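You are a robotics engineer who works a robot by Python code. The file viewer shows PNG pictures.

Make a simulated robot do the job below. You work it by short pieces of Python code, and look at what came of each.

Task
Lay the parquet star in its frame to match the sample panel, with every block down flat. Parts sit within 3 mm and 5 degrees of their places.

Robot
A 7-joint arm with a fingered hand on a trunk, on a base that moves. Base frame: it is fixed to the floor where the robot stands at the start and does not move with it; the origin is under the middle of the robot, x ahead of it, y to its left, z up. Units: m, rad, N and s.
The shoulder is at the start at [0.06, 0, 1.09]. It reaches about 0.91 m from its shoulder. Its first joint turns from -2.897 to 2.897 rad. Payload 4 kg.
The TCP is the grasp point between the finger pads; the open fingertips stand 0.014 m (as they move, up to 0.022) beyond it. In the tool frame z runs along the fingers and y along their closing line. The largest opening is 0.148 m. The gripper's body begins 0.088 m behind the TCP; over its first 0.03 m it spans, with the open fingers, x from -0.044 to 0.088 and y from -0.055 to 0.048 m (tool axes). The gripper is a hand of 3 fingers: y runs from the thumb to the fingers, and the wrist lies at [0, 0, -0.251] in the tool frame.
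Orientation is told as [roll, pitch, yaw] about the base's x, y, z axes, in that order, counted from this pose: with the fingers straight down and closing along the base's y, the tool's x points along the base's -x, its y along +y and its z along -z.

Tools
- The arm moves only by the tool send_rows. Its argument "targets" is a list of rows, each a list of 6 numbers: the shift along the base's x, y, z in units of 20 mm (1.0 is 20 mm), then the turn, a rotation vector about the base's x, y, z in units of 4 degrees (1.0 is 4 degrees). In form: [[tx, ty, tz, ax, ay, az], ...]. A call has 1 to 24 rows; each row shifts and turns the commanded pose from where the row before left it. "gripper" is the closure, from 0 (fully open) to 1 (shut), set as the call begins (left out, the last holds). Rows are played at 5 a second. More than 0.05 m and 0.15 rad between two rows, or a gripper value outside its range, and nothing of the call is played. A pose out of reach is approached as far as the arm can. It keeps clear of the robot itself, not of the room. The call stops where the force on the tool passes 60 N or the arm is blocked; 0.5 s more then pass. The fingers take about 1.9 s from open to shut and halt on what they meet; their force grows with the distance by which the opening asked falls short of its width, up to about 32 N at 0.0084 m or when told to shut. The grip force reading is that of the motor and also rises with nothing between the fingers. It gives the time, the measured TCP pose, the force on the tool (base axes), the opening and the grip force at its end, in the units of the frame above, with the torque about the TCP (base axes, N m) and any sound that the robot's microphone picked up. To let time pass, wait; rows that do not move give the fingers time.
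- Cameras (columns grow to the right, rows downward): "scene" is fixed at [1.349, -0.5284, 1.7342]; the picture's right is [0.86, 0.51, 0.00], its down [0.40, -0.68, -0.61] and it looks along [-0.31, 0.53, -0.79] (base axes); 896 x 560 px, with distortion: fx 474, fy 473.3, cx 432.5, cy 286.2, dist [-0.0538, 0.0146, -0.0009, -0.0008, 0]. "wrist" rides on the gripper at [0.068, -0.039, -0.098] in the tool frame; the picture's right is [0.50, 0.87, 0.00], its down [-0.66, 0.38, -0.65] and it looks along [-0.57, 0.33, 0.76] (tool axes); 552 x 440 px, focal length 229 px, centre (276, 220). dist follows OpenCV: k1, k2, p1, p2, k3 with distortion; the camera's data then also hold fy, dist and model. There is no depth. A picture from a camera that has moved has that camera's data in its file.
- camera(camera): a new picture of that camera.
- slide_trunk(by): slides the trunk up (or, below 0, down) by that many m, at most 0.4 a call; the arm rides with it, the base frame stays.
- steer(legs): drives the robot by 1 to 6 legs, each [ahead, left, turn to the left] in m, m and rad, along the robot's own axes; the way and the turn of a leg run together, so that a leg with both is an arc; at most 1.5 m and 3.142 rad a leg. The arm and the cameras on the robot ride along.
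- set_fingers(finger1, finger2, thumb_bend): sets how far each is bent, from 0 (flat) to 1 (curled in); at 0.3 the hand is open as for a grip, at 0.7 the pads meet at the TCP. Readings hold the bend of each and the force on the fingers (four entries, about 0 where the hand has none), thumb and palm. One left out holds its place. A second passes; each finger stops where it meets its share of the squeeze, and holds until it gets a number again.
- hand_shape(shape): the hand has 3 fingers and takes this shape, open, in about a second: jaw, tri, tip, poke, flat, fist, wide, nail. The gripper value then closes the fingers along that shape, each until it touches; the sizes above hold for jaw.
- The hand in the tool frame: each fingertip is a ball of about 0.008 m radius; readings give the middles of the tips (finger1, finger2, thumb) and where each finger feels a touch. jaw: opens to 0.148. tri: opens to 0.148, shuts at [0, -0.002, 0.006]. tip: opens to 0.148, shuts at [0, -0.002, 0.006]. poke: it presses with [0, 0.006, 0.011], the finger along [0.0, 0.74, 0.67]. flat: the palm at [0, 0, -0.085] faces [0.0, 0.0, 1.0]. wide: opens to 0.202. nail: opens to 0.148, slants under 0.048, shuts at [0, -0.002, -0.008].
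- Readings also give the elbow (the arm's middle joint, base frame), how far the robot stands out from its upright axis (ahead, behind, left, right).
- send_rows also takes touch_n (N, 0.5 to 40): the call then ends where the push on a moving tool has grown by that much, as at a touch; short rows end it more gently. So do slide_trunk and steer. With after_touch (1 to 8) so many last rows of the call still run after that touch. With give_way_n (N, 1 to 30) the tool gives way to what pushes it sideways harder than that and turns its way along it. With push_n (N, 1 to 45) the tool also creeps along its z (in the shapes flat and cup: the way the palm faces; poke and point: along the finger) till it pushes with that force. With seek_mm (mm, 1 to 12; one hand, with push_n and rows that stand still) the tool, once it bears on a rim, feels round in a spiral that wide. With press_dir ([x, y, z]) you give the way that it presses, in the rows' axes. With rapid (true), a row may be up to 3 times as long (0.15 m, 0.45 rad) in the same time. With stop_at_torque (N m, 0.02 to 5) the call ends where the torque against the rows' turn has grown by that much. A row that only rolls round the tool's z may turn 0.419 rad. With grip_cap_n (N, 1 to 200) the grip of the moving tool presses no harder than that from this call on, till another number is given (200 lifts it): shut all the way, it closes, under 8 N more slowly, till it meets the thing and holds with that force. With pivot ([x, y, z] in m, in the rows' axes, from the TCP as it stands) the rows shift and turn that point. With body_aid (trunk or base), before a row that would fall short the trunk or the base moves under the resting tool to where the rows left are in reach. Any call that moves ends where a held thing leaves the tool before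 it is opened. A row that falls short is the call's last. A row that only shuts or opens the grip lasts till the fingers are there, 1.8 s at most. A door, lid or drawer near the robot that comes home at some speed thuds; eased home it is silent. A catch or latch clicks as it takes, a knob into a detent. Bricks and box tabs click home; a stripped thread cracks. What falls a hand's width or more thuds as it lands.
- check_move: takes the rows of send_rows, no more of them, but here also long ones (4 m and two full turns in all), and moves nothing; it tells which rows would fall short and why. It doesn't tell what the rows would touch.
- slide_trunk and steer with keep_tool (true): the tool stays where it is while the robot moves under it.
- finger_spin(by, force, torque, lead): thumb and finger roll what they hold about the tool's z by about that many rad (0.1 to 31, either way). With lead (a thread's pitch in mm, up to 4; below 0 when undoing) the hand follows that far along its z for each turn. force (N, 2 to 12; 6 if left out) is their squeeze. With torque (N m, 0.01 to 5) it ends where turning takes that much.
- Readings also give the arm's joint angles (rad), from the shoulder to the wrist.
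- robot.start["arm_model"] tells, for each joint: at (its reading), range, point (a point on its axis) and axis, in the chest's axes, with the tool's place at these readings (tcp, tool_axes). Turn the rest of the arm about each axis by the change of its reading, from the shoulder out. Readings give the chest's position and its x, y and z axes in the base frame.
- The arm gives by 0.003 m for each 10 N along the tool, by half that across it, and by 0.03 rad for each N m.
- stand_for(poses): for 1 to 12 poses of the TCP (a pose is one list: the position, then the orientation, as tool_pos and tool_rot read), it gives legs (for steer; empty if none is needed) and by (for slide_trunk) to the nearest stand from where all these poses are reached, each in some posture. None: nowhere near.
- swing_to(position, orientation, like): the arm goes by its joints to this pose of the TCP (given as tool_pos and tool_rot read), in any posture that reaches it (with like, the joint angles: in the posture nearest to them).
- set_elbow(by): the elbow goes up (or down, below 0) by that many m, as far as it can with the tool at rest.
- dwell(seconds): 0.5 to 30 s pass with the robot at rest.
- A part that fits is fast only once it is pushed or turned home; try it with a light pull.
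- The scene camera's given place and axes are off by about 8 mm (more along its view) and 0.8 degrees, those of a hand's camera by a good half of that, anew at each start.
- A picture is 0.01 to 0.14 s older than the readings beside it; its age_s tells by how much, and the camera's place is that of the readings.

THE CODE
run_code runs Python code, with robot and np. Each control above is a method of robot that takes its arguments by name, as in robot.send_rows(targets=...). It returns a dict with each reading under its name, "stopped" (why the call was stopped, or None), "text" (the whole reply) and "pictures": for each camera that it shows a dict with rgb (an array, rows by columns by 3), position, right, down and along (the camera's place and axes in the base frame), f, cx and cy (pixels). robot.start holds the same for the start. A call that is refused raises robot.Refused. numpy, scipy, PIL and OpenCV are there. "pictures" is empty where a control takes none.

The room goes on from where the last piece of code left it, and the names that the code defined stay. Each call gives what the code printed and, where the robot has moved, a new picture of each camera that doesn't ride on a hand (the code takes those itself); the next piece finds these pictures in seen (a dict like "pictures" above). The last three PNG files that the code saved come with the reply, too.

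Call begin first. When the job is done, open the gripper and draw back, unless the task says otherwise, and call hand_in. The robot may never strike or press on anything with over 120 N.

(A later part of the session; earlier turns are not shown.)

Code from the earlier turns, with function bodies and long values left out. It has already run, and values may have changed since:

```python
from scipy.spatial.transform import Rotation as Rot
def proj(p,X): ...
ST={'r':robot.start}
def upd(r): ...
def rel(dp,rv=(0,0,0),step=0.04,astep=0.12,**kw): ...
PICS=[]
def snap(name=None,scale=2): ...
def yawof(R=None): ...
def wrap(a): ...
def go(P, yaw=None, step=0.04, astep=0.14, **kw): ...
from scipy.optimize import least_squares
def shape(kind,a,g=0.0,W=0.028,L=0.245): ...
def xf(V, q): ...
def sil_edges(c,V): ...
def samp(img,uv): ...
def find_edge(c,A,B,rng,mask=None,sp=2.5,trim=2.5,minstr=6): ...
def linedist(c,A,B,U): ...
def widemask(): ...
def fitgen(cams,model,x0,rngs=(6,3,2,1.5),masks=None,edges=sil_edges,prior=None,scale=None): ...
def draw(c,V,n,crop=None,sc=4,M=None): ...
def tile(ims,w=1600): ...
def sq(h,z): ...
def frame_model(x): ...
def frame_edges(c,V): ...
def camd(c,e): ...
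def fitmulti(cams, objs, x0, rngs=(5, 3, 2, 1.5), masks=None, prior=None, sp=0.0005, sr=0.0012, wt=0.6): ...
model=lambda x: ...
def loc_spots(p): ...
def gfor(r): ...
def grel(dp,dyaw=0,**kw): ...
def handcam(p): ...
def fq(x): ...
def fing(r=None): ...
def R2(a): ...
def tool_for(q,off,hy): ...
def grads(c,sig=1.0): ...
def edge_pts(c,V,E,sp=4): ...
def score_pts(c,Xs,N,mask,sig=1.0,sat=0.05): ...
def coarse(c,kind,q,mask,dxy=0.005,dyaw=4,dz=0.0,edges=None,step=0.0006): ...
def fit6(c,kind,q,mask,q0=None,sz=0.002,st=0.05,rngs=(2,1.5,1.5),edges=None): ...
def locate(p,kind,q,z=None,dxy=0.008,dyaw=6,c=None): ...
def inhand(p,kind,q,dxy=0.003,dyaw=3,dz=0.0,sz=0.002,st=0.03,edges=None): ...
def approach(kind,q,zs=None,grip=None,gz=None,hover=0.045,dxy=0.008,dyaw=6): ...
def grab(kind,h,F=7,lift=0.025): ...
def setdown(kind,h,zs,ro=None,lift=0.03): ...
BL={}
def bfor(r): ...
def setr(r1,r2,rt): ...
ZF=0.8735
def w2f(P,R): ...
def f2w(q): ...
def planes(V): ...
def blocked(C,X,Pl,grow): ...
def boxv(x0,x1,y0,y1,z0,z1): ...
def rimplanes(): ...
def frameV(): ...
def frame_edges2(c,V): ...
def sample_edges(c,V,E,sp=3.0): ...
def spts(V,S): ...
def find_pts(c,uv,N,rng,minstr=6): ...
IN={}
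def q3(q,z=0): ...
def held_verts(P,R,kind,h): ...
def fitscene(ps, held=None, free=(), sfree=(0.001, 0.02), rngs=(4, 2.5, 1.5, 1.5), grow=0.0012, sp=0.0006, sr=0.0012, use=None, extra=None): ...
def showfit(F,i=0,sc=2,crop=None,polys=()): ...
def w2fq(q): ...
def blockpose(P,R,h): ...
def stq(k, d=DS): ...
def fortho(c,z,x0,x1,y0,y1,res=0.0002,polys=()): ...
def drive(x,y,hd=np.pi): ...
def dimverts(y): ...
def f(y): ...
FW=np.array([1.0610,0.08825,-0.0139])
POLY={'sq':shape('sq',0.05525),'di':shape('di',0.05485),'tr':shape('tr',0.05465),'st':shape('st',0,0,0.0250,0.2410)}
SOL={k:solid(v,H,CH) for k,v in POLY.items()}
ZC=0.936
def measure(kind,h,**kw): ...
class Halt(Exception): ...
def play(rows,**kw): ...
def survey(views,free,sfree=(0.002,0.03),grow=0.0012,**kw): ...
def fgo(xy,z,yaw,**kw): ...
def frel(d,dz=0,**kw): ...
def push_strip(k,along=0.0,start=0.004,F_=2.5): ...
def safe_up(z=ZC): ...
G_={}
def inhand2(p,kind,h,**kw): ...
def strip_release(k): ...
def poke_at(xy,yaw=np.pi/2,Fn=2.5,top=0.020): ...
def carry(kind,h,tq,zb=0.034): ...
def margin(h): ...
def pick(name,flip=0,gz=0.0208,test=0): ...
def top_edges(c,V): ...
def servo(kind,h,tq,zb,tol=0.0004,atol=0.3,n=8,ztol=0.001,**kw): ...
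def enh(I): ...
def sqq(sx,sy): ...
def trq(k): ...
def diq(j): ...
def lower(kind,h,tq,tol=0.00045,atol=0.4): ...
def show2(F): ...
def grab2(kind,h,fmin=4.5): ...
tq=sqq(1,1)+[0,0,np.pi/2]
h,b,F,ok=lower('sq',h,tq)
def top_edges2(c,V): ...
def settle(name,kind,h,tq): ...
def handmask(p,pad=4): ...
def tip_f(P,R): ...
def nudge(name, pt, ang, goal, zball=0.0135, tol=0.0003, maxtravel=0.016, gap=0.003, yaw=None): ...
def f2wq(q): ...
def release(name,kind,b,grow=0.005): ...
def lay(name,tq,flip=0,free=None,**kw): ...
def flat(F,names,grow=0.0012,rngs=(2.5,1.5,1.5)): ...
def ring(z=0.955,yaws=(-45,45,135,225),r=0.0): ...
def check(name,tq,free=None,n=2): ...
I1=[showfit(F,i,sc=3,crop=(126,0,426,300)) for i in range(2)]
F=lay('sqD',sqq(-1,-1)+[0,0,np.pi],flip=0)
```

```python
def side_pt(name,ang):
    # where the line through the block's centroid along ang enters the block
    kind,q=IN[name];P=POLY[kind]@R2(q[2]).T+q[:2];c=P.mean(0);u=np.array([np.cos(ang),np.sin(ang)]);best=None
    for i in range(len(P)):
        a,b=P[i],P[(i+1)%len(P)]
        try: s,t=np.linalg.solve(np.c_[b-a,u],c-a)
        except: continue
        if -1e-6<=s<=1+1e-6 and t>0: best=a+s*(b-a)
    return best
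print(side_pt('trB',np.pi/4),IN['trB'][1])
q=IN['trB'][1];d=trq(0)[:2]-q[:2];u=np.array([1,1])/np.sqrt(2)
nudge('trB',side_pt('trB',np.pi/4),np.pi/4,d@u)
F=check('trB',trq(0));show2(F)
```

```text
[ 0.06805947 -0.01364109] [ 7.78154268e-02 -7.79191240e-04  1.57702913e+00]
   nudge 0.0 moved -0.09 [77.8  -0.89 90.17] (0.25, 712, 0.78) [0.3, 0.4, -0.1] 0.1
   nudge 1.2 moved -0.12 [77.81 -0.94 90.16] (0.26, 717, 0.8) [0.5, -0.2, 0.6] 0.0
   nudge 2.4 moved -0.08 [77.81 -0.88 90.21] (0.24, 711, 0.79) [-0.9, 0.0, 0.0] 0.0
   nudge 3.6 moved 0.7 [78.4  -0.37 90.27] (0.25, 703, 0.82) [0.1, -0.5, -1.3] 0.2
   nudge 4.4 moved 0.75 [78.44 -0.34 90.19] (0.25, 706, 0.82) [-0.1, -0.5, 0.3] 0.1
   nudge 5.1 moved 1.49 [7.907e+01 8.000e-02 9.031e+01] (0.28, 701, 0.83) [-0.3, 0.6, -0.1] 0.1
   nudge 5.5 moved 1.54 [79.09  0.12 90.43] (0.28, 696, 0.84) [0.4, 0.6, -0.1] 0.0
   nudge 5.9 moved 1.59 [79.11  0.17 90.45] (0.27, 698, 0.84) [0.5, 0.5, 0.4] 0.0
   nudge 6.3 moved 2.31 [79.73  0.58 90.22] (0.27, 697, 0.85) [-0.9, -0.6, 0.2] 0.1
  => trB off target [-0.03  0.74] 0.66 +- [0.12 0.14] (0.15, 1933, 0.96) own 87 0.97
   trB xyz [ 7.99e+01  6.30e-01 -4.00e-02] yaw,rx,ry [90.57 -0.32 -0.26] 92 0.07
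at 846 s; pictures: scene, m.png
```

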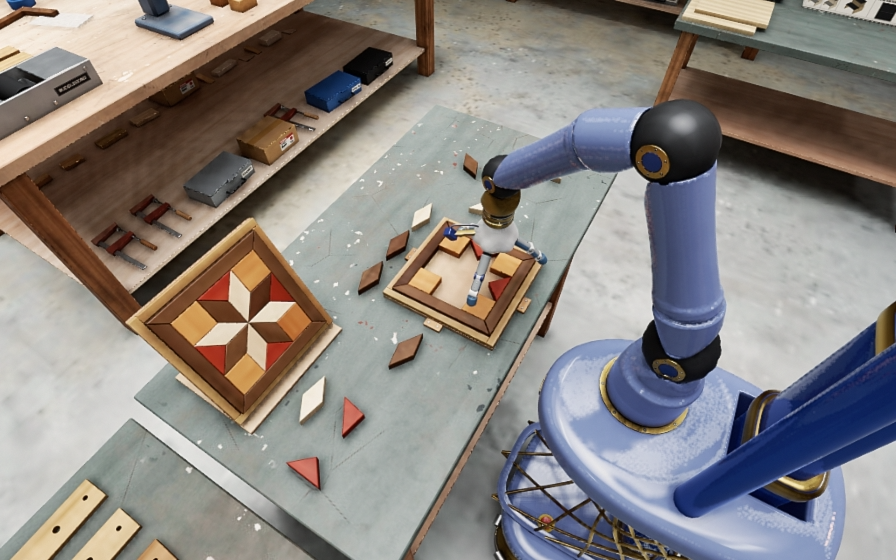

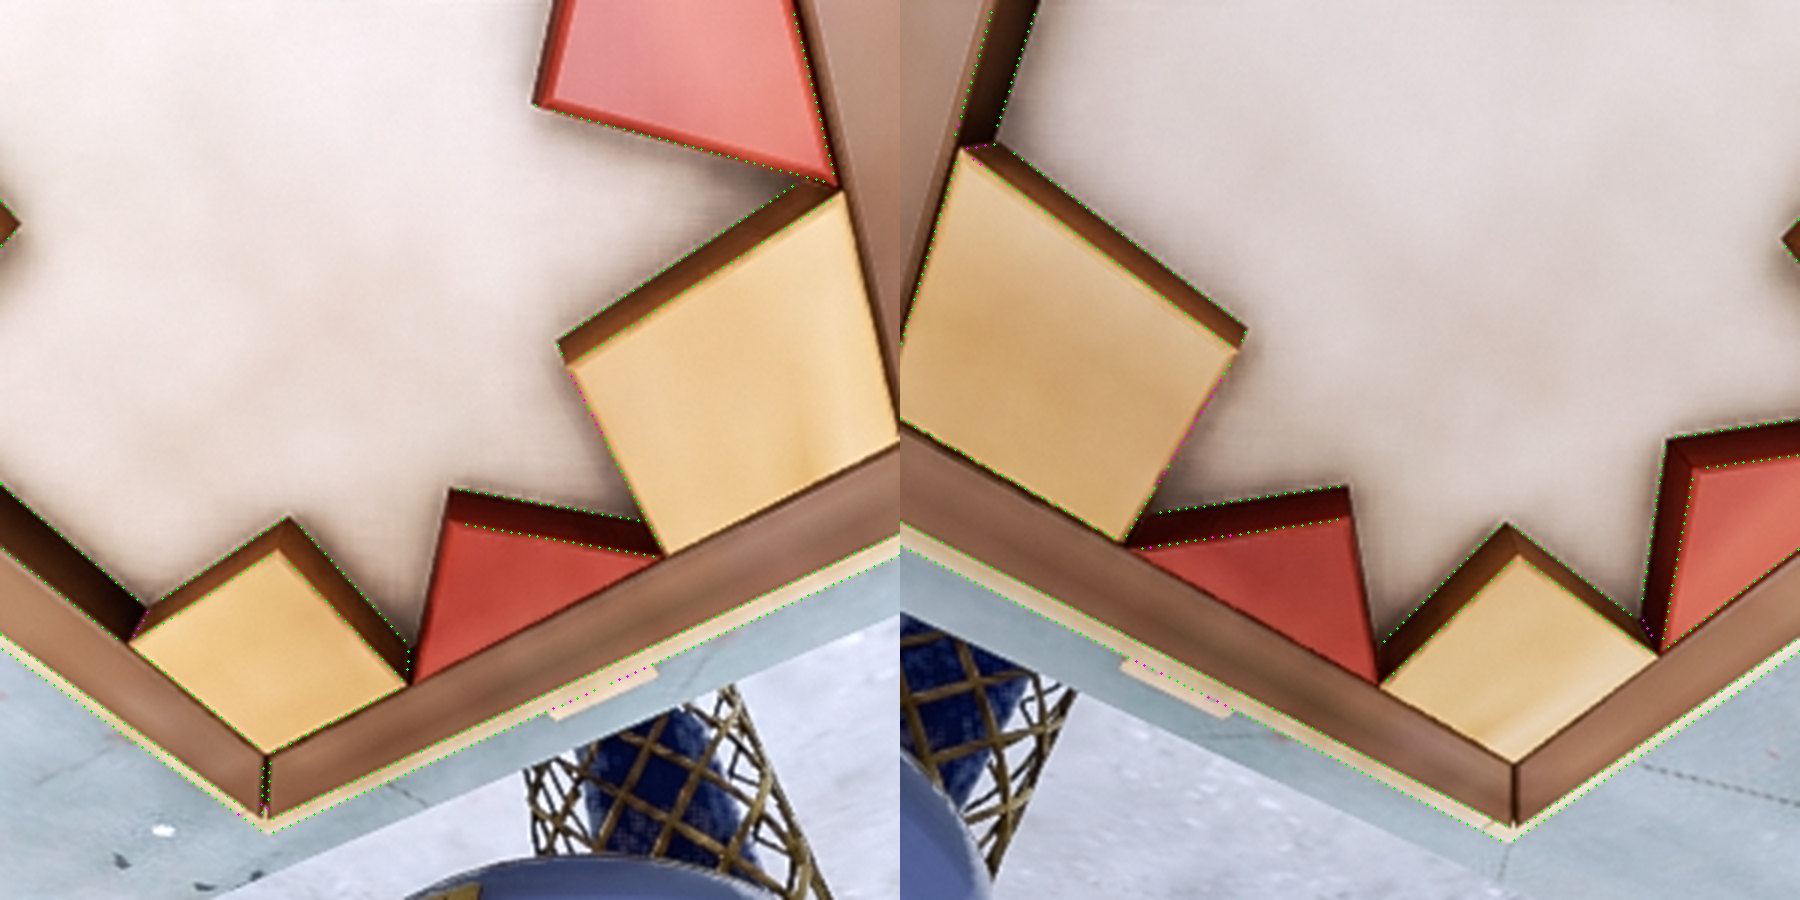

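```python
def carry(kind,h,tq,zb=0.030):
    w=f2w(tq);xy,yaw=tool_for(w,h[:2],h[3]);ref=h.copy()
    go([*xy,ZC+0.005],yaw,step=0.03,astep=0.12)
    p=snap();c=handcam(p);m=handmask(p,2);q1,s=coarse(c,kind,ref,m,0.002,2.4,step=0.0005)
    h,info,im=fit6(c,kind,q1,m,q0=ref,sz=0.0006,st=0.012);print('  carried',fq(h),info,round(float(s),2),ST['r']['joint angles'],ST['r']['finger forces'])
    G_['him']=im
    if s<0.45 or info[2]<0.65: im.save('m.png');raise Halt('held block not found')
    G_['href']=h.copy();G_['h']=h
    go([*xy,ZF+zb-h[2]],yaw,step=0.005);return h
go([1.12,0.0,0.99],np.radians(0));drive(1.548,-0.24)
F=lay('trC',trq(2));I1=[showfit(F,i,sc=3,crop=(126,0,426,300)) for i in range(2)];hi=[G_['him']]
F=lay('trD',trq(3));hi.append(G_['him'])
tile(I1+[showfit(F,i,sc=3,crop=(126,0,426,300)) for i in range(2)],1800).resize((1500,1500)).save('m.png');tile(hi).save('h.png')
```

```text
base [1.5477, -0.2417, 3.135]
found xyz [ 1.02966e+03 -3.15610e+02  5.30000e-01] yaw,rx,ry [-57.04] (0.13, 146, 0.92, 0.8)
  pre xyz [  1.48   0.73 -20.64] yaw,rx,ry [-0.2  -0.02 -0.02] (0.09, 159, 0.91, 0.82)
  pre xyz [  0.1   -0.16 -20.32] yaw,rx,ry [-0.16 -0.02 -0.03] (0.11, 162, 0.9, 0.83)
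  grip 0 0 [4.4, 3.9, 0.1, 0.0, 4.8, 0.0]
  shut xyz [  2.5    1.07 -21.33] yaw,rx,ry [ 0.71  0.45 -0.12] (0.12, 108, 0.84, 0.66)
  lifted xyz [  1.81   1.23 -21.02] yaw,rx,ry [1.22 0.69 0.38] (0.14, 107, 0.74, 0.66) [4.3, 3.6, 0.1, 0.1, 4.8, 0.0]
  margin 2.8
  carried xyz [  1.2    0.41 -20.02] yaw,rx,ry [ 1.07  0.36 -0.67] (0.11, 110, 0.95) 0.68 [0.38, 0.965, -0.419, 0.97, 0.358, 1.269, 2.431] [5.4, 4.5, 0.0, 0.0, 6.8, 0.0]
  z 30.0 err [-0.89  1.5 ] yaw 0.06 tilt [-0.6 -0.4] (0.27, 667, 0.81) (0.08, 52, 0.98) F [0.0, 0.9, -0.9]
  z 22.7 err [ 0.08 -0.23] yaw -1.06 tilt [-0.5 -0.4] (0.3, 678, 0.77) (0.11, 51, 0.98) F [-0.5, -1.1, 0.3]
  z 22.7 err [0.86 0.47] yaw -0.07 tilt [-0.5 -0.4] (0.29, 683, 0.79) (0.09, 51, 0.98) F [-0.6, 0.0, 0.4]
  z 22.7 err [0.87 0.37] yaw -0.06 tilt [-0.5 -0.4] (0.31, 680, 0.79) (0.11, 51, 0.96) F [0.3, -0.4, -0.4]
  z 22.3 err [-0.09 -0.22] yaw -0.0 tilt [-0.5 -0.4] (0.28, 655, 0.79) (0.09, 51, 0.98) F [-1.0, -0.6, -0.4]
  z 22.3 err [-0.09 -0.22] yaw -0.02 tilt [-0.5 -0.4] (0.28, 651, 0.8) (0.09, 51, 0.98) F [-1.0, -0.6, -0.4]
  z 16.7 err [-0.12  0.15] yaw 0.2 tilt [-0.6 -0.4] (0.27, 647, 0.81) (0.08, 54, 0.96) F [-0.4, 0.4, -0.1]
  before release [-0.21  0.24] z 14.6 yaw 0.27 [-0.6 -0.4] (0.29, 631, 0.82) (0.08, 53, 0.98) [0.1, -0.5, 0.6]
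  ease [2.3, 1.8, 0.1, 0.0, 3.2, 0.0] None
  ease [1.4, 1.0, 0.1, 0.1, 2.2, 0.1] None
  released [0.1, 0.0, 0.0, 0.1, 0.0, 0.0] [-0.2, 0.5, -0.4] None
  => trC off target [0.23 1.29] 0.65 +- [0.12 0.15] (0.15, 1931, 0.96) own 102 0.92
   trC xyz [-80.     1.24  -0.51] yaw,rx,ry [-8.931e+01 -1.400e-01  8.000e-02] 92 0.1
found xyz [1020.12 -434.7     1.12] yaw,rx,ry [-3.59] (0.1, 149, 0.93, 0.82)
  pre xyz [ -0.35   0.63 -21.13] yaw,rx,ry [0.05 0.05 0.  ] (0.11, 162, 0.87, 0.81)
  pre xyz [  0.11  -0.85 -21.23] yaw,rx,ry [0.07 0.08 0.  ] (0.1, 161, 0.91, 0.81)
  grip 0 0 [4.3, 4.6, 0.0, 0.0, 4.4, 0.1]
  shut xyz [  0.11  -0.98 -20.99] yaw,rx,ry [-0.05  1.02 -0.07] (0.11, 110, 0.91, 0.65)
  lifted xyz [  0.3   -0.92 -21.11] yaw,rx,ry [-0.15  0.57 -0.02] (0.15, 110, 0.88, 0.64) [4.8, 5.4, 0.0, 0.0, 5.3, 0.0]
  margin 1.9
  carried xyz [  0.4   -1.27 -21.2 ] yaw,rx,ry [-1.15  1.04 -0.04] (0.1, 110, 0.88) 0.68 [0.393, 0.581, -0.168, 1.628, 0.11, 0.941, 0.974] [4.6, 5.7, 0.0, 0.0, 6.5, 0.1]
  z 27.5 err [1.38 2.78] yaw 0.66 tilt [1.1 0.3] (0.28, 628, 0.78) (0.11, 52, 0.96) F [-0.6, 0.2, -0.4]
  z 22.7 err [-0.94  0.18] yaw 0.04 tilt [1.2 0.2] (0.3, 606, 0.76) (0.09, 51, 0.94) F [-0.4, -0.2, -0.9]
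  z 22.8 err [-0.86  0.27] yaw 0.03 tilt [1.1 0.2] (0.29, 607, 0.75) (0.09, 51, 0.94) F [0.1, 0.1, -0.9]
  z 22.6 err [-0.45 -0.68] yaw -0.07 tilt [1.1 0.3] (0.33, 607, 0.76) (0.09, 52, 0.94) F [0.5, 0.0, -0.1]
  z 23.4 err [ 0.39 -0.12] yaw 0.02 tilt [1.1 0.3] (0.31, 611, 0.75) (0.09, 51, 0.94) F [0.4, -0.3, -0.1]
  z 23.4 err [ 0.4  -0.11] yaw 0.02 tilt [1.1 0.3] (0.32, 611, 0.75) (0.08, 51, 0.96) F [0.4, -0.3, -0.1]
  z 15.1 err [ 0.5  -0.19] yaw 0.33 tilt [1.1 0.2] (0.29, 601, 0.78) (0.09, 50, 0.94) F [-0.1, 0.4, -0.6]
  z 14.7 err [ 0.46 -0.01] yaw 0.12 tilt [1.1 0.2] (0.31, 609, 0.75) (0.08, 52, 0.92) F [1.0, 0.0, -0.7]
  z 15.2 err [0.2 0. ] yaw -0.06 tilt [1.1 0.2] (0.3, 610, 0.76) (0.12, 50, 0.9) F [0.6, 1.1, 0.3]
  before release [-0.87  0.08] z 13.2 yaw 0.24 [1.  0.1] (0.32, 602, 0.74) (0.11, 55, 0.95) [0.6, -0.2, -0.6]
  ease [2.1, 2.3, 0.0, 0.0, 3.3, 0.0] None
  ease [1.0, 1.1, 0.1, 0.0, 1.7, 0.0] None
  released [0.0, 0.0, 0.0, 0.0, 0.1, 0.0] [-0.3, -0.2, 0.0] None
  => trD off target [-0.92  0.02] 0.27 +- [0.14 0.12] (0.14, 1873, 0.96) own 87 0.99
   trD xyz [ -0.85 -79.99  -0.26] yaw,rx,ry [ 0.38  0.07 -0.24] 92 0.06
at 918 s; pictures: scene, m.png, h.png
```

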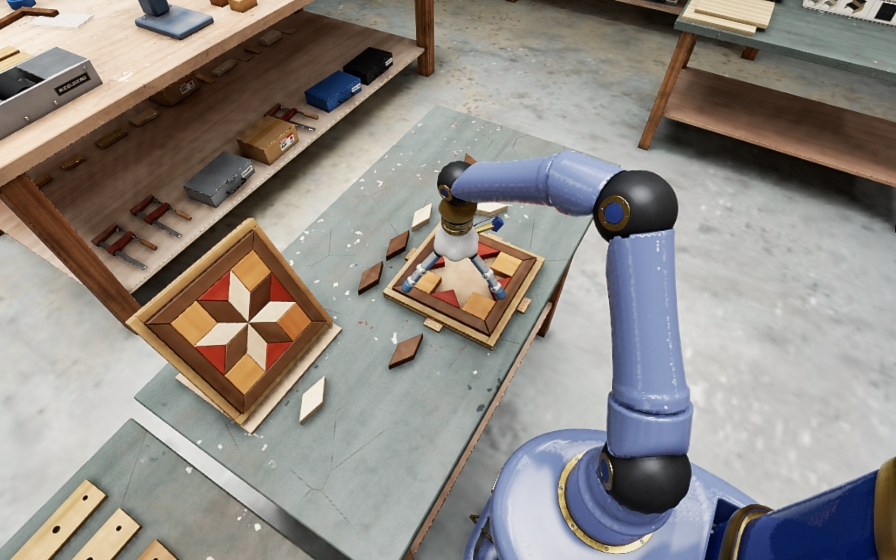

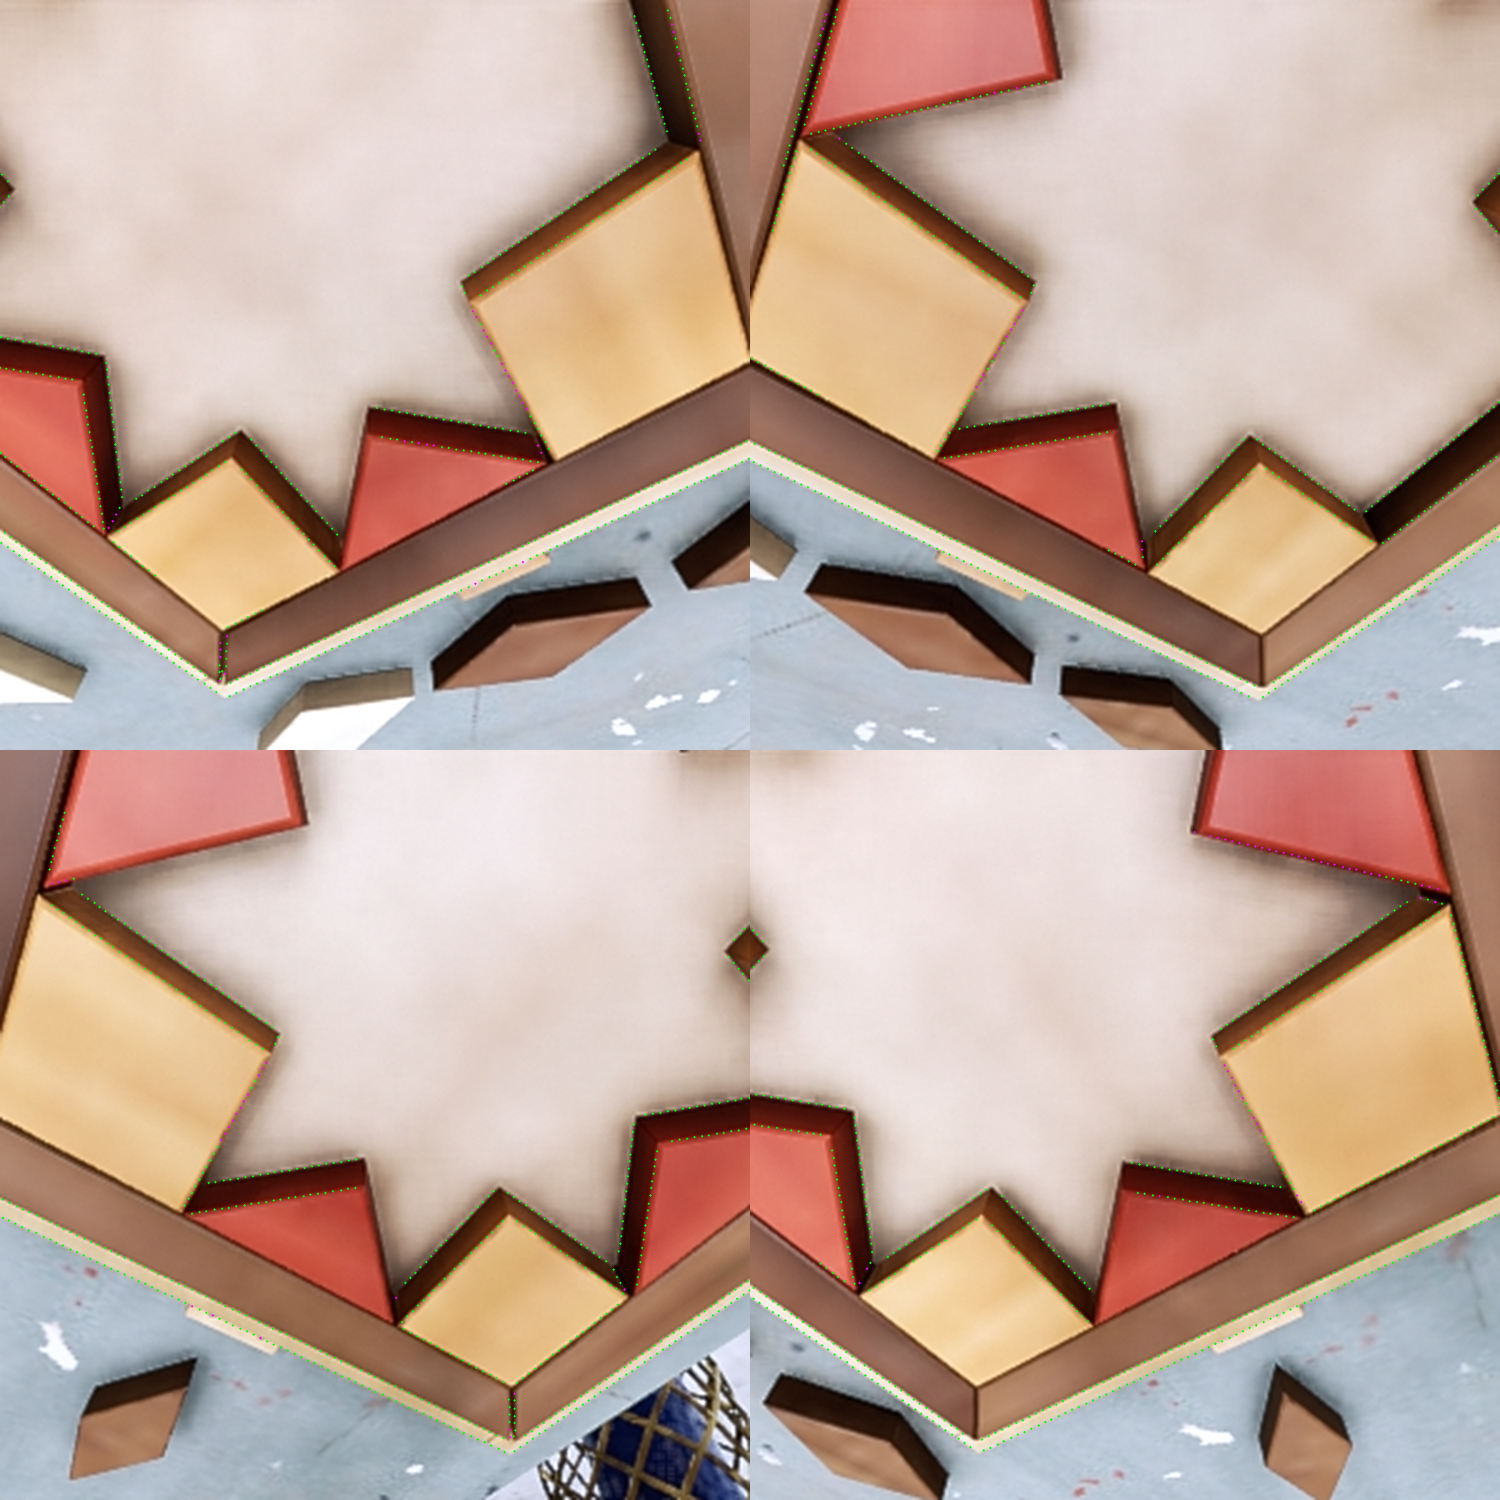

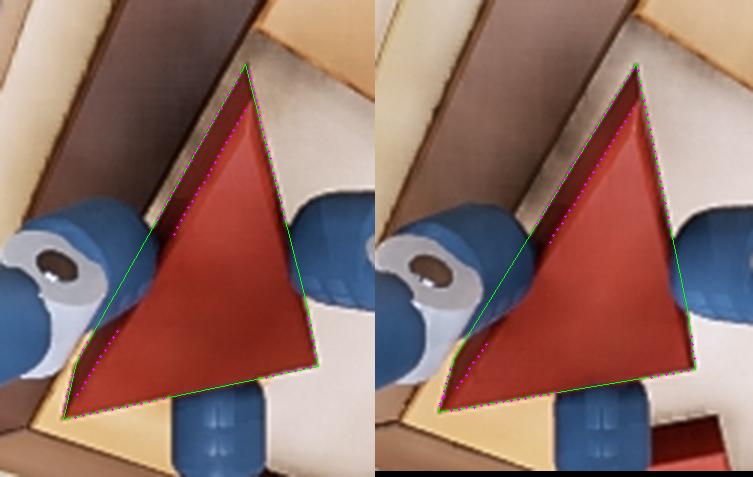

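```python
go([1.10,-0.05,0.99],np.radians(100));drive(1.545,0.02)
F=survey(ring(r=0.015,yaws=(-60,-15,30,75,120,165,210,250)),list(IN),sfree=(0.001,0.02))
flat(F,['sqA','sqB','sqC','sqD','trA','trB','trC','trD'])
TRUE={'sq':shape('sq',0.0551),'di':shape('di',0.0547),'tr':shape('tr',0.0545),'st':shape('st',0,0,0.0250,0.2409)}
def poly(kind,q): return TRUE[kind]@R2(q[2]).T+np.array(q[:2])
def edge_gaps(Pa,Pb):
    # gaps at both ends of the facing sides of two convex polygons
    for i in range(len(Pa)):
        a,b=Pa[i],Pa[(i+1)%len(Pa)];t=(b-a)/np.linalg.norm(b-a);n=np.array([t[1],-t[0]])
        for j in range(len(Pb)):
            c,d=Pb[j],Pb[(j+1)%len(Pb)];t2=(d-c)/np.linalg.norm(d-c)
            if t@t2<-0.98 and abs((c-a)@n)<0.008 and min((c-a)@t,(b-a)@t)-max((d-a)@t,0)>0.02: return np.array([(c-a)@n,(d-a)@n])
    return np.zeros(0)
def diq0(j): a=np.radians(22.5+45*j);return np.array([0.05174*np.cos(a),0.05174*np.sin(a),a])
def plan(js,wt=None):
    fixed=[poly(k,q) for k,q in IN.values() if k!='st'];wt=wt or {}
    def gaps(x):
        P=[poly('di',diq(j)+x[3*i:3*i+3]*[1e-3,1e-3,0.02]) for i,j in enumerate(js)]
        return [np.concatenate([edge_gaps(P[i],Q) for Q in fixed+P[:i]+P[i+1:]]) for i in range(len(js))]
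    def f(x):
        g=gaps(x);dev=np.concatenate([(diq(j)-diq0(j))[:2]*1e3+x[3*i:3*i+2] for i,j in enumerate(js)])
        return np.r_[np.concatenate([np.exp(-gi*1e3/0.8)*3*wt.get(j,1) for gi,j in zip(g,js)]),dev*0.35,x[2::3]*0.3]
    x=least_squares(f,np.zeros(3*len(js))).x;T={}
    for i,(j,g) in enumerate(zip(js,gaps(x))):
        T[j]=diq(j)+x[3*i:3*i+3]*[1e-3,1e-3,0.02];d=T[j]-diq0(j);print('  slot',j,'dev',np.round(d[:2]*1e3,2),round(np.degrees(d[2]),2),'gaps',np.round(g*1e3,1))
    return T
T=plan(list(range(8)))
```

```text
base [1.5424, 0.0198, 3.137]
(0.13, 8810, 0.96)
   stN [-109.04   -0.42  -89.99] +- [0.05 0.15 0.04]
   stC [-5.6000e-01 -1.0915e+02  1.0000e-02] +- [0.15 0.05 0.04]
   stD [109.08  -0.41  90.  ] +- [0.05 0.12 0.03]
   stB [1.3000e-01 1.0897e+02 1.8002e+02] +- [0.12 0.05 0.04]
   sqC [67.89 68.15 89.65] +- [0.07 0.07 0.13]
   sqA [-67.88  67.63  -0.48] +- [0.07 0.06 0.12]
   trA [ 2.000e-02  7.905e+01 -1.798e+02] +- [0.07 0.05 0.09]
   sqB [  67.63  -67.79 -179.98] +- [0.06 0.07 0.12]
   trB [79.63  0.58 90.62] +- [0.06 0.07 0.11]
   sqD [ -68.15  -68.   -179.97] +- [0.07 0.07 0.13]
   trC [-79.49   1.13 -89.53] +- [0.06 0.07 0.11]
   trD [ -0.89 -79.67   0.25] +- [0.08 0.06 0.12]
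   sqA xyz [-6.801e+01  6.778e+01  1.000e-02] yaw,rx,ry [-0.58  0.49  0.42] 611 0.12
   sqB xyz [ 67.99 -67.94  -0.38] yaw,rx,ry [-1.7997e+02 -8.0000e-02 -7.8000e-01] 607 0.12
   sqC xyz [ 6.806e+01  6.831e+01 -3.000e-02] yaw,rx,ry [89.64  0.45 -0.49] 488 0.12
   sqD xyz [-68.27 -68.11   0.18] yaw,rx,ry [-179.96   -0.49    0.48] 501 0.11
   trA xyz [-2.000e-02  7.903e+01  1.200e-01] yaw,rx,ry [-1.7977e+02  1.7000e-01  1.1000e-01] 686 0.13
   trB xyz [79.6   0.52  0.2 ] yaw,rx,ry [90.57 -0.22 -0.18] 538 0.1
   trC xyz [-79.51   1.12   0.13] yaw,rx,ry [-8.949e+01 -2.000e-02  3.400e-01] 556 0.11
   trD xyz [ -0.85 -79.64   0.22] yaw,rx,ry [ 0.25 -0.15 -0.12] 490 0.1
  slot 0 dev [0.21 0.16] 0.41 gaps [1.5 0.8 0.7 0.9 1.3 0.9 1.3 1.3]
  slot 1 dev [0.24 0.26] 0.04 gaps [1.2 0.8 0.7 0.9 0.9 1.3 1.1 1.3]
  slot 2 dev [-0.09  0.36] 0.19 gaps [1.4 0.7 0.6 0.6 1.3 1.1 1.1 0.8]
  slot 3 dev [ 0.44 -0.05] -0.1 gaps [1.1 0.8 0.4 1.  0.8 1.1 1.1 1.2]
  slot 4 dev [-1.36 -0.35] 0.01 gaps [0.9 1.  0.9 1.3 1.2 1.1 1.3 1.3]
  slot 5 dev [-0.44  0.07] 0.03 gaps [1.  1.  0.9 1.1 1.3 1.3 1.3 1.3]
  slot 6 dev [-0.08 -0.63] -0.04 gaps [1.  1.1 1.2 1.4 1.3 1.3 1.4 1.8]
  slot 7 dev [ 0.62 -0.18] 0.42 gaps [1.3 0.9 1.2 1.4 1.3 1.3 1.8 1.3]
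at 939 s; pictures: scene
```

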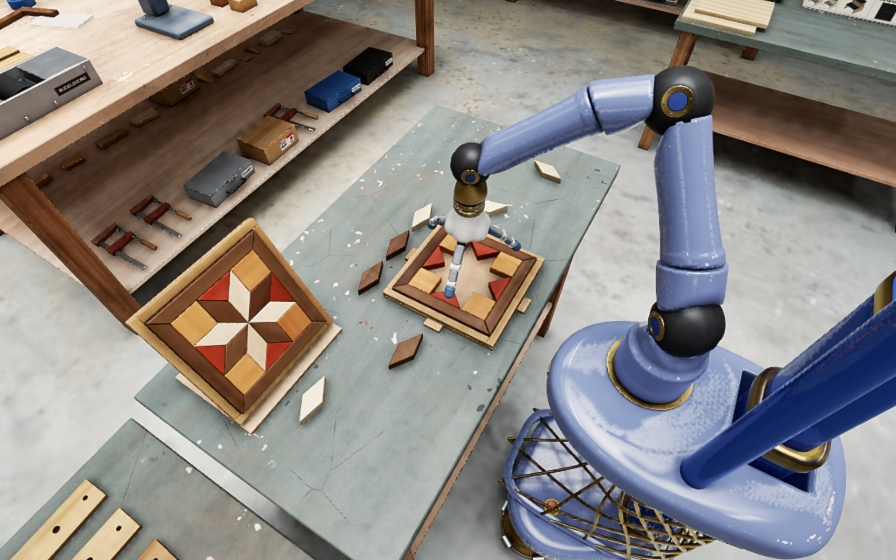

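```python
import io,contextlib
def quiet(f,*a,**k):
    b=io.StringIO()
    try:
        with contextlib.redirect_stdout(b): r=f(*a,**k)
    finally: print('\n'.join(b.getvalue().splitlines()[-3:]))
    return r
def corner(name,ang):
    P=poly(*IN[name]);u=np.array([np.cos(ang),np.sin(ang)]);return P[(P@u).argmin()]
quiet(nudge,'trC',side_pt('trC',np.radians(225)),np.radians(225),0.0010)
quiet(nudge,'sqA',corner('sqA',np.radians(135)),np.radians(135),0.0008)
quiet(nudge,'trA',corner('trA',np.radians(90)),np.radians(90),0.0009)
quiet(nudge,'sqB',corner('sqB',np.radians(-45)),np.radians(-45),0.0007)
upd(robot.hand_shape(shape='wide'))
F=survey(ring(r=0.015,yaws=(240,180,120,60,0,-60)),[k for k in IN if k[:2]!='st'],sfree=(0.001,0.02))
T=plan(list(range(8)))
```

```text
nudge 3.8 moved 0.62 [-80.04   0.82 -90.3 ] (0.24, 750, 0.88) [1.0, 0.4, -0.9] 0.1
   nudge 4.2 moved 0.62 [-80.05   0.82 -90.25] (0.25, 746, 0.88) [-0.3, -0.6, 0.5] 0.1
   nudge 4.6 moved 1.37 [-80.1   -0.19 -90.25] (0.26, 746, 0.89) [0.8, -0.6, 0.3] 0.3
   nudge 3.6 moved 0.33 [-68.18  67.8   -0.83] (0.26, 811, 0.89) [-0.2, -0.3, -0.3] 0.2
   nudge 4.0 moved 0.32 [-68.18  67.79  -0.8 ] (0.27, 809, 0.89) [0.4, -0.7, -0.3] 0.1
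   nudge 4.4 moved 0.76 [-68.18  68.41  -0.18] (0.27, 800, 0.88) [-0.2, 0.5, 0.0] 0.4
   nudge 5.5 moved 0.55 [   0.57   79.59 -180.06] (0.2, 765, 0.94) [0.4, -0.9, -0.1] 1.0
   nudge 5.9 moved 0.54 [   0.56   79.58 -180.06] (0.2, 765, 0.93) [-0.1, -1.5, 0.1] 1.1
   nudge 6.3 moved 0.51 [   0.53   79.56 -180.05] (0.2, 748, 0.93) [0.4, -2.6, 1.2] 2.6
   nudge 2.4 moved 0.05 [  67.58  -67.91 -180.28] (0.22, 803, 0.88) [0.1, -1.0, -0.8] 0.1
   nudge 2.8 moved 0.06 [  67.58  -67.92 -180.34] (0.19, 804, 0.87) [0.4, 0.8, 0.4] 0.1
   nudge 3.2 moved 0.64 [  67.9   -68.43 -180.21] (0.21, 801, 0.87) [-0.1, 0.2, 0.8] 0.2
(0.13, 6051, 0.95)
   sqC [67.9  68.1  89.66] +- [0.06 0.07 0.15]
   sqA [-6.830e+01  6.822e+01 -1.000e-02] +- [0.06 0.07 0.16]
   trA [   1.05   80.65 -179.98] +- [0.14 0.11 0.27]
   sqB [  67.89  -68.33 -180.12] +- [0.06 0.08 0.16]
   trB [79.61  0.58 90.55] +- [0.06 0.07 0.13]
   sqD [ -68.15  -68.08 -179.95] +- [0.06 0.07 0.15]
   trC [-79.89  -0.28 -89.91] +- [0.06 0.08 0.15]
   trD [ -0.89 -79.65   0.23] +- [0.07 0.06 0.13]
  slot 0 dev [-0.17  0.05] 0.29 gaps [1.6 1.  0.8 1.  1.5 1.  1.5 1.4]
  slot 1 dev [-0.01  0.44] -0.2 gaps [1.2 1.1 0.8 1.  1.  1.5 1.4 1.4]
  slot 2 dev [-0.46  1.78] -0.26 gaps [1.1 1.4 1.5 1.8 1.4 1.4 1.5 2. ]
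  slot 3 dev [-0.51  0.42] 0.25 gaps [1.3 1.1 1.5 1.4 2.  1.5 1.4 1.4]
  slot 4 dev [-0.63 -0.1 ] 0.28 gaps [1.3 1.1 1.  0.8 1.4 1.4 1.3 1. ]
  slot 5 dev [-0.33 -0.  ] -0.03 gaps [1.1 1.2 0.8 1.  1.  1.3 1.4 1.4]
  slot 6 dev [ 0.1  -0.74] -0.09 gaps [1.1 1.1 1.2 1.5 1.4 1.4 1.4 1.7]
  slot 7 dev [ 0.89 -0.48] 0.23 gaps [1.4 1.1 1.2 1.5 1.4 1.5 1.7 1.4]
at 1002 s; pictures: scene
```

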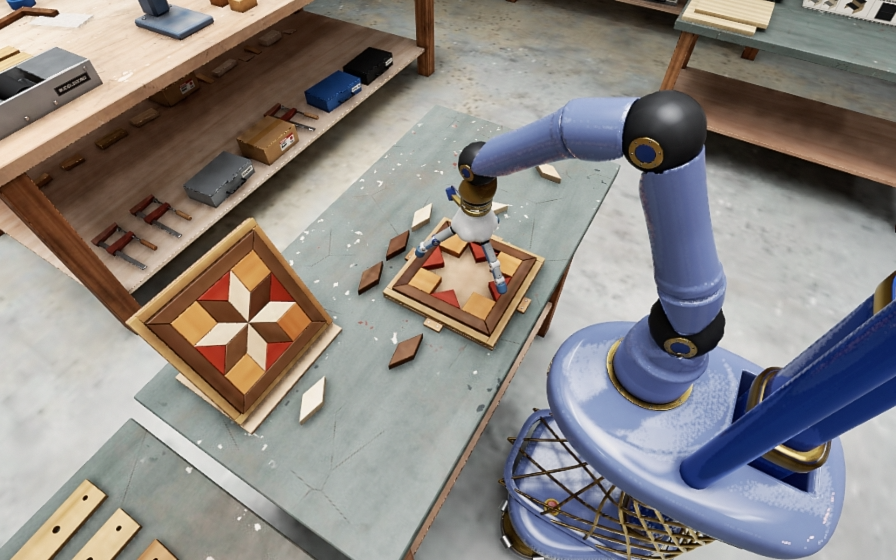

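```python
quiet(nudge,'trA',side_pt('trA',np.radians(135))+np.array([0.0085*(np.cos(np.radians(165))-np.cos(np.radians(135))),0.0085*(np.sin(np.radians(165))-np.sin(np.radians(135)))]),np.radians(165),0.0007,maxtravel=0.007)
F=check('trA',trq(1))
_setr=setr
def setr(r1,r2,rt): G_['set']=(r1,r2,rt);return _setr(r1,r2,rt)
def release(name,kind,b,grow=0.005):
    t=np.array(ST['r']['fingertips']);rr=np.hypot(t[:,0],t[:,1])
    r1,r2,rt=G_['set']
    for k in range(6):
        d=0.0012 if ST['r']['finger forces'][4]>3 else 0.0007
        r1+=d;r2+=d;rt+=d;r=setr(r1,r2,rt);print('  ease',round(r1,4),r['finger forces'])
        if max(r['finger forces'])<0.35: break
    r=setr(max(r1,rr[0])+0.004,max(r2,rr[1])+0.004,max(rt,rr[2])+0.004)
    print('  released',r['finger forces'],r['force'],r.get('sound'))
    IN[name]=[kind,np.array([b[0],b[1],b[3]])];G_['rel']=snap();safe_up(ZF+0.07)
def near_yaw(a,xy,pref=None):
    bx,by,_=ST['r']['robot x, y, heading'];c0=np.arctan2(xy[1]-by,xy[0]-bx)-np.pi/2 if pref is None else pref
    return 0.0 if abs(wrap(a-c0))<=np.pi/2 else np.pi
go([1.10,0.0,0.99],np.radians(100));drive(1.545,-0.13)
T=quiet(plan,list(range(8)))
go([1.02,-0.30,0.96],np.radians(100))
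h=pick('dlD',flip=np.pi,test=2)
rel([0.06,0,0])
tq=T[5]+[0,0,near_yaw(T[5][2],FW)];print(np.degrees(tq[2]))
h=carry('di',h,tq);h,b,F,ok=lower('di',h,tq)
tile([showfit(F,sc=3,crop=(76,20,476,340)),G_['him']],1800).save('m.png')
```

```text
touch [1.0834, 0.1525, 0.9026] [0.0, -0.6, -0.9]
Traceback (most recent call last):
  File "code75", line 2, in <module>
    quiet(nudge,'trA',side_pt('trA',np.radians(135))+np.array([0.0085*(np.cos(np.radians(165))-np.cos(np.radians(135))),0.0085*(np.sin(np.radians(165))-np.sin(np.radians(135)))]),np.radians(165),0.0007,maxtravel=0.007)
    ~~~~~^^^^^^^^^^^^^^^^^^^^^^^^^^^^^^^^^^^^^^^^^^^^^^^^^^^^^^^^^^^^^^^^^^^^^^^^^^^^^^^^^^^^^^^^^^^^^^^^^^^^^^^^^^^^^^^^^^^^^^^^^^^^^^^^^^^^^^^^^^^^^^^^^^^^^^^^^^^^^^^^^^^^^^^^^^^^^^^^^^^^^^^^^^^^^^^^^^^^^^^^^^^^^^^^^
  File "code74", line 6, in quiet
    with contextlib.redirect_stdout(b): r=f(*a,**k)
                                          ~^^^^^^^^
  File "code66", line 19, in nudge
    if r['stopped']: snap('m.png');safe_up(ZF+0.06);raise Halt('finger landed on something')
                                                    ^^^^^^^^^^^^^^^^^^^^^^^^^^^^^^^^^^^^^^^^
Halt: finger landed on something
at 1012 s; pictures: scene, m.png
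```

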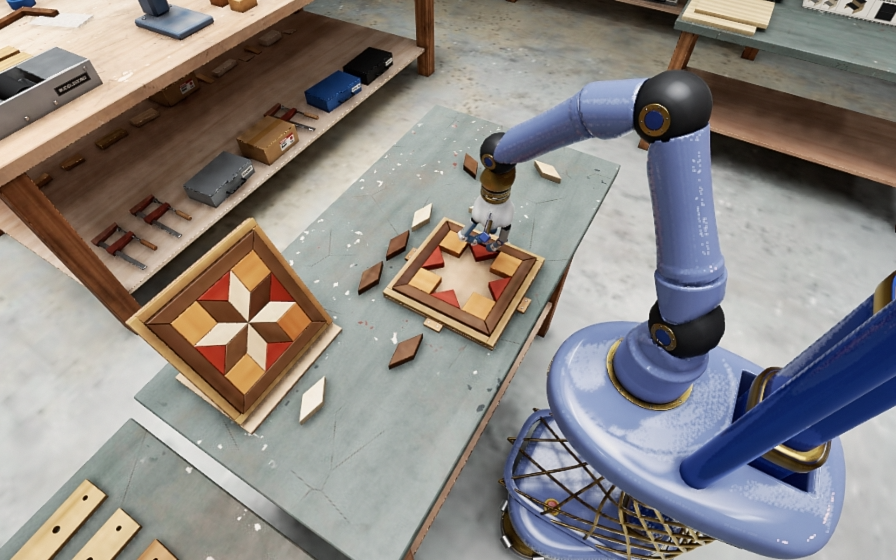

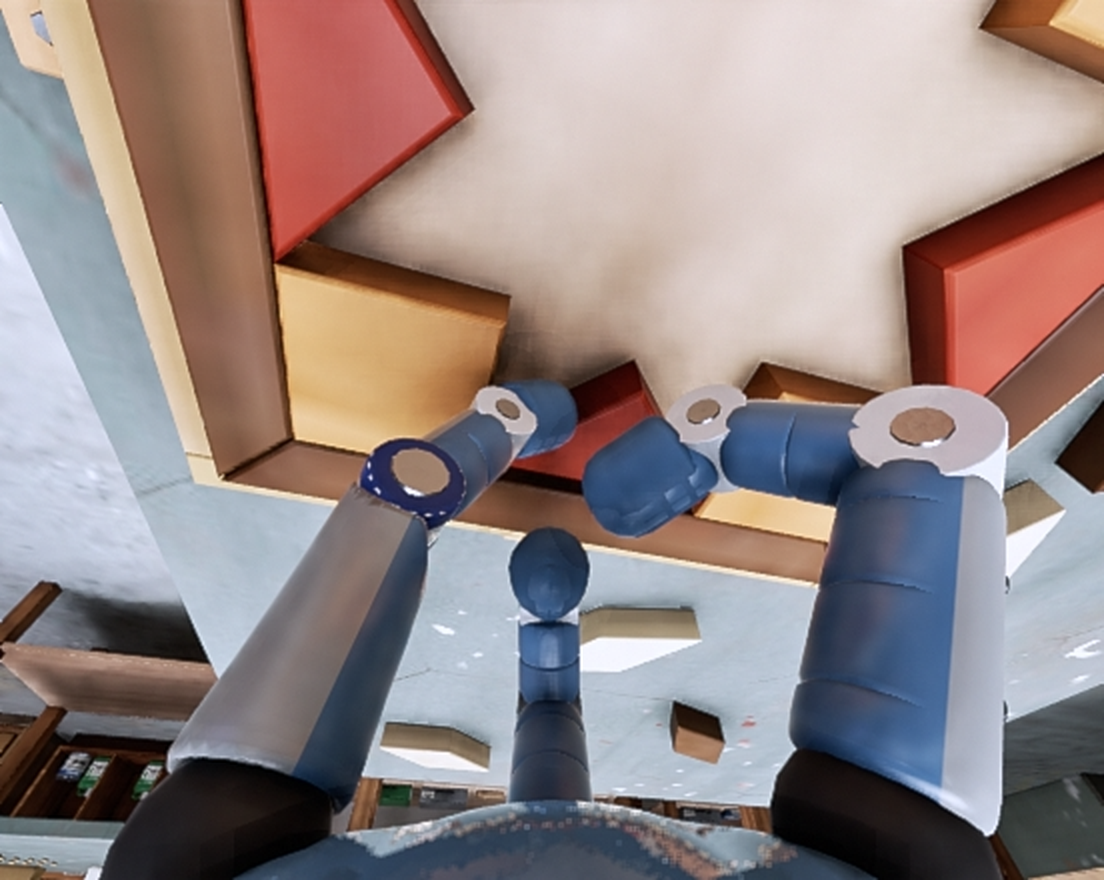

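```python
F=check('trA',trq(1),free=['sqC','sqA']);show2(F)
```

```text
=> trA off target [ 4.77 -0.13] -0.18 +- [0.19 0.16] (0.14, 1781, 0.96) own 63 0.92
     sqC [68.01 67.96 89.61]
     sqA [-6.836e+01  6.817e+01  4.000e-02]
   trA xyz [ 4.7  79.88 -0.31] yaw,rx,ry [-179.29   -1.09    1.26] 66 0.09
at 1016 s; pictures: scene, m.png
```

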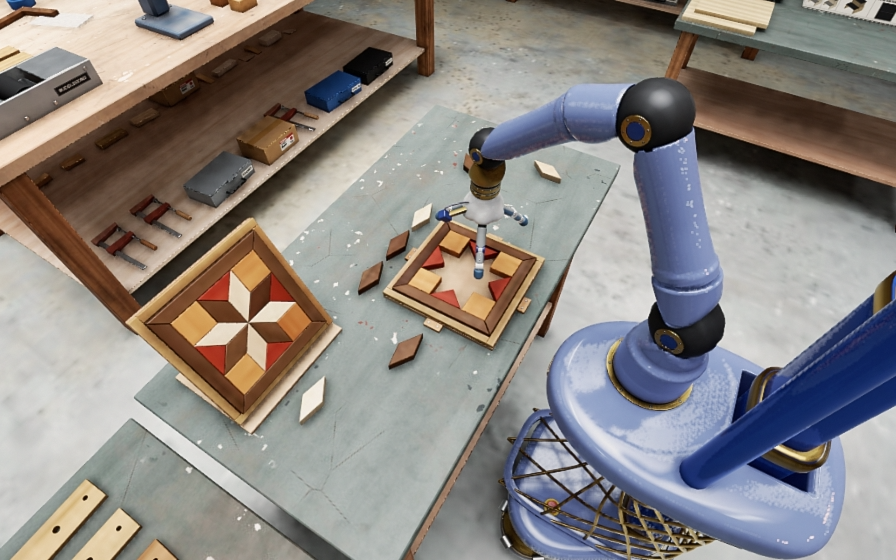

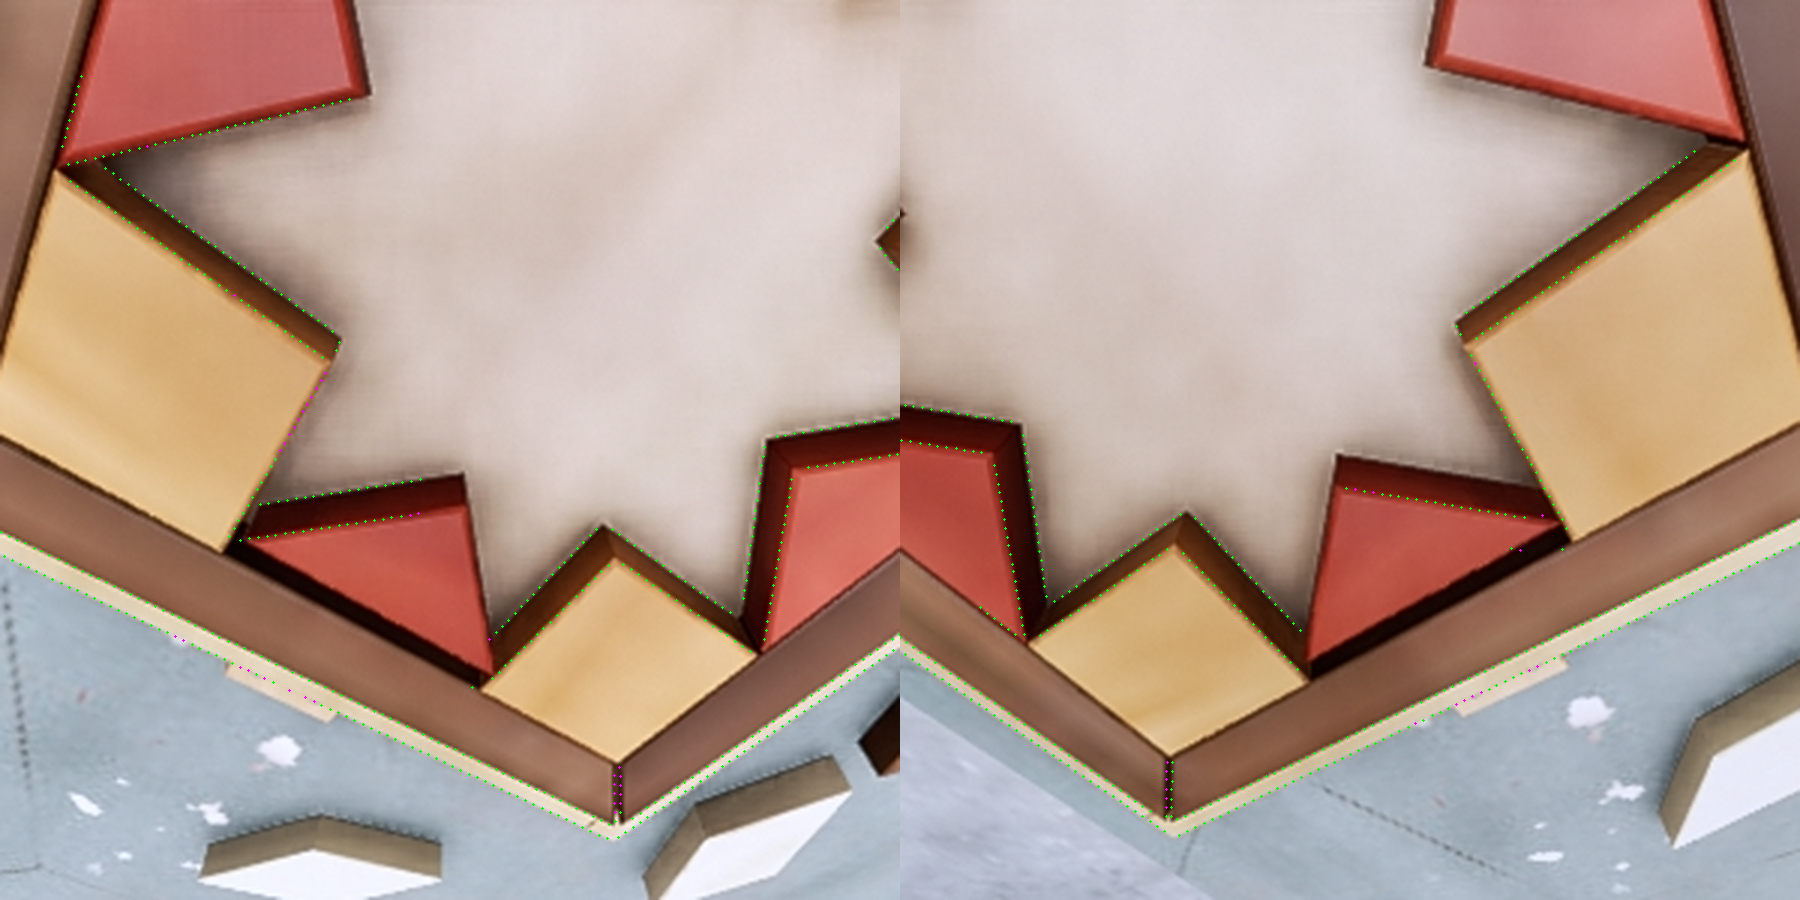

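```python
def refind(name,ps,dxy=0.008,dyaw=8,others=None):
    kind,q=IN[name];F0=fitscene(ps,use=[k for k in ['frame']+list(IN) if k!=name]);q=np.array(q)
    g=np.arange(-dxy,dxy+1e-9,0.0005);D=np.stack(np.meshgrid(g,g,[0.],indexing='ij'),-1).reshape(-1,3);best=(-1,)
    V=xf(SOL[kind],q3(q));PL=[planes(xf(SOL[a],q3(b))) for m,(a,b) in IN.items() if m!=name];per=[]
    for c,p in zip(F0['cams'],ps):
        S=sample_edges(c,V,top_edges2(c,V),4)
        if not len(S): continue
        X=spts(V,S);ok=np.ones(len(X),bool)
        for Pl in PL: ok&=~blocked(c['position'],X,Pl,0.0)
        if ok.sum()>5: per.append((c,X[ok]-q3(q)[:3],S[ok,3:],handmask(p)))
    for a in np.radians(np.arange(-dyaw,dyaw+.1,1.0)):
        Rz=Rot.from_rotvec([0,0,a]).as_matrix();s=sum(score_pts(c,(X@Rz.T+q3(q)[:3])[None]+D[:,None],N,m)*len(X) for c,X,N,m in per)/sum(len(t[1]) for t in per);k=s.argmax()
        if s[k]>best[0]: best=(s[k],D[k],a)
    return q+[best[1][0],best[1][1],best[2]],best[0]
IN['trA'][1]=trq(1)-[0,0.002,0]
ps_old=[p for p in PICS[-12:] if p['r']['shape']=='wide' and p['r']['tool_pos'][2]>0.95]
print(len(ps_old),refind('trA',ps_old));q,s=refind('trA',F['ps']);print(q,s);IN['trA'][1]=q
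ps=F['ps'];F=fitscene(ps,free=['trA'],sfree=(0.001,0.02),rngs=(2,1.5,1.5));F['ps']=ps;IN['trA'][1]=F['q']['trA'];print(F['q'],F['info']);flat(F,['trA']);show2(F)
```

```text
6 (array([ 1.00000000e-03,  7.08336000e-02, -3.14159265e+00]), np.float64(0.8649412593841788))
[-1.50000000e-03  7.38336000e-02 -3.14159265e+00] 0.9036993679659547
{'trA': array([-1.44145371e-03,  7.34546300e-02, -3.14090083e+00])} (0.14, 1935, 0.97)
   trA xyz [-1.57 74.52 -1.65] yaw,rx,ry [-179.74   -0.29    0.39] 160 0.12
at 1016 s; pictures: m.png
```

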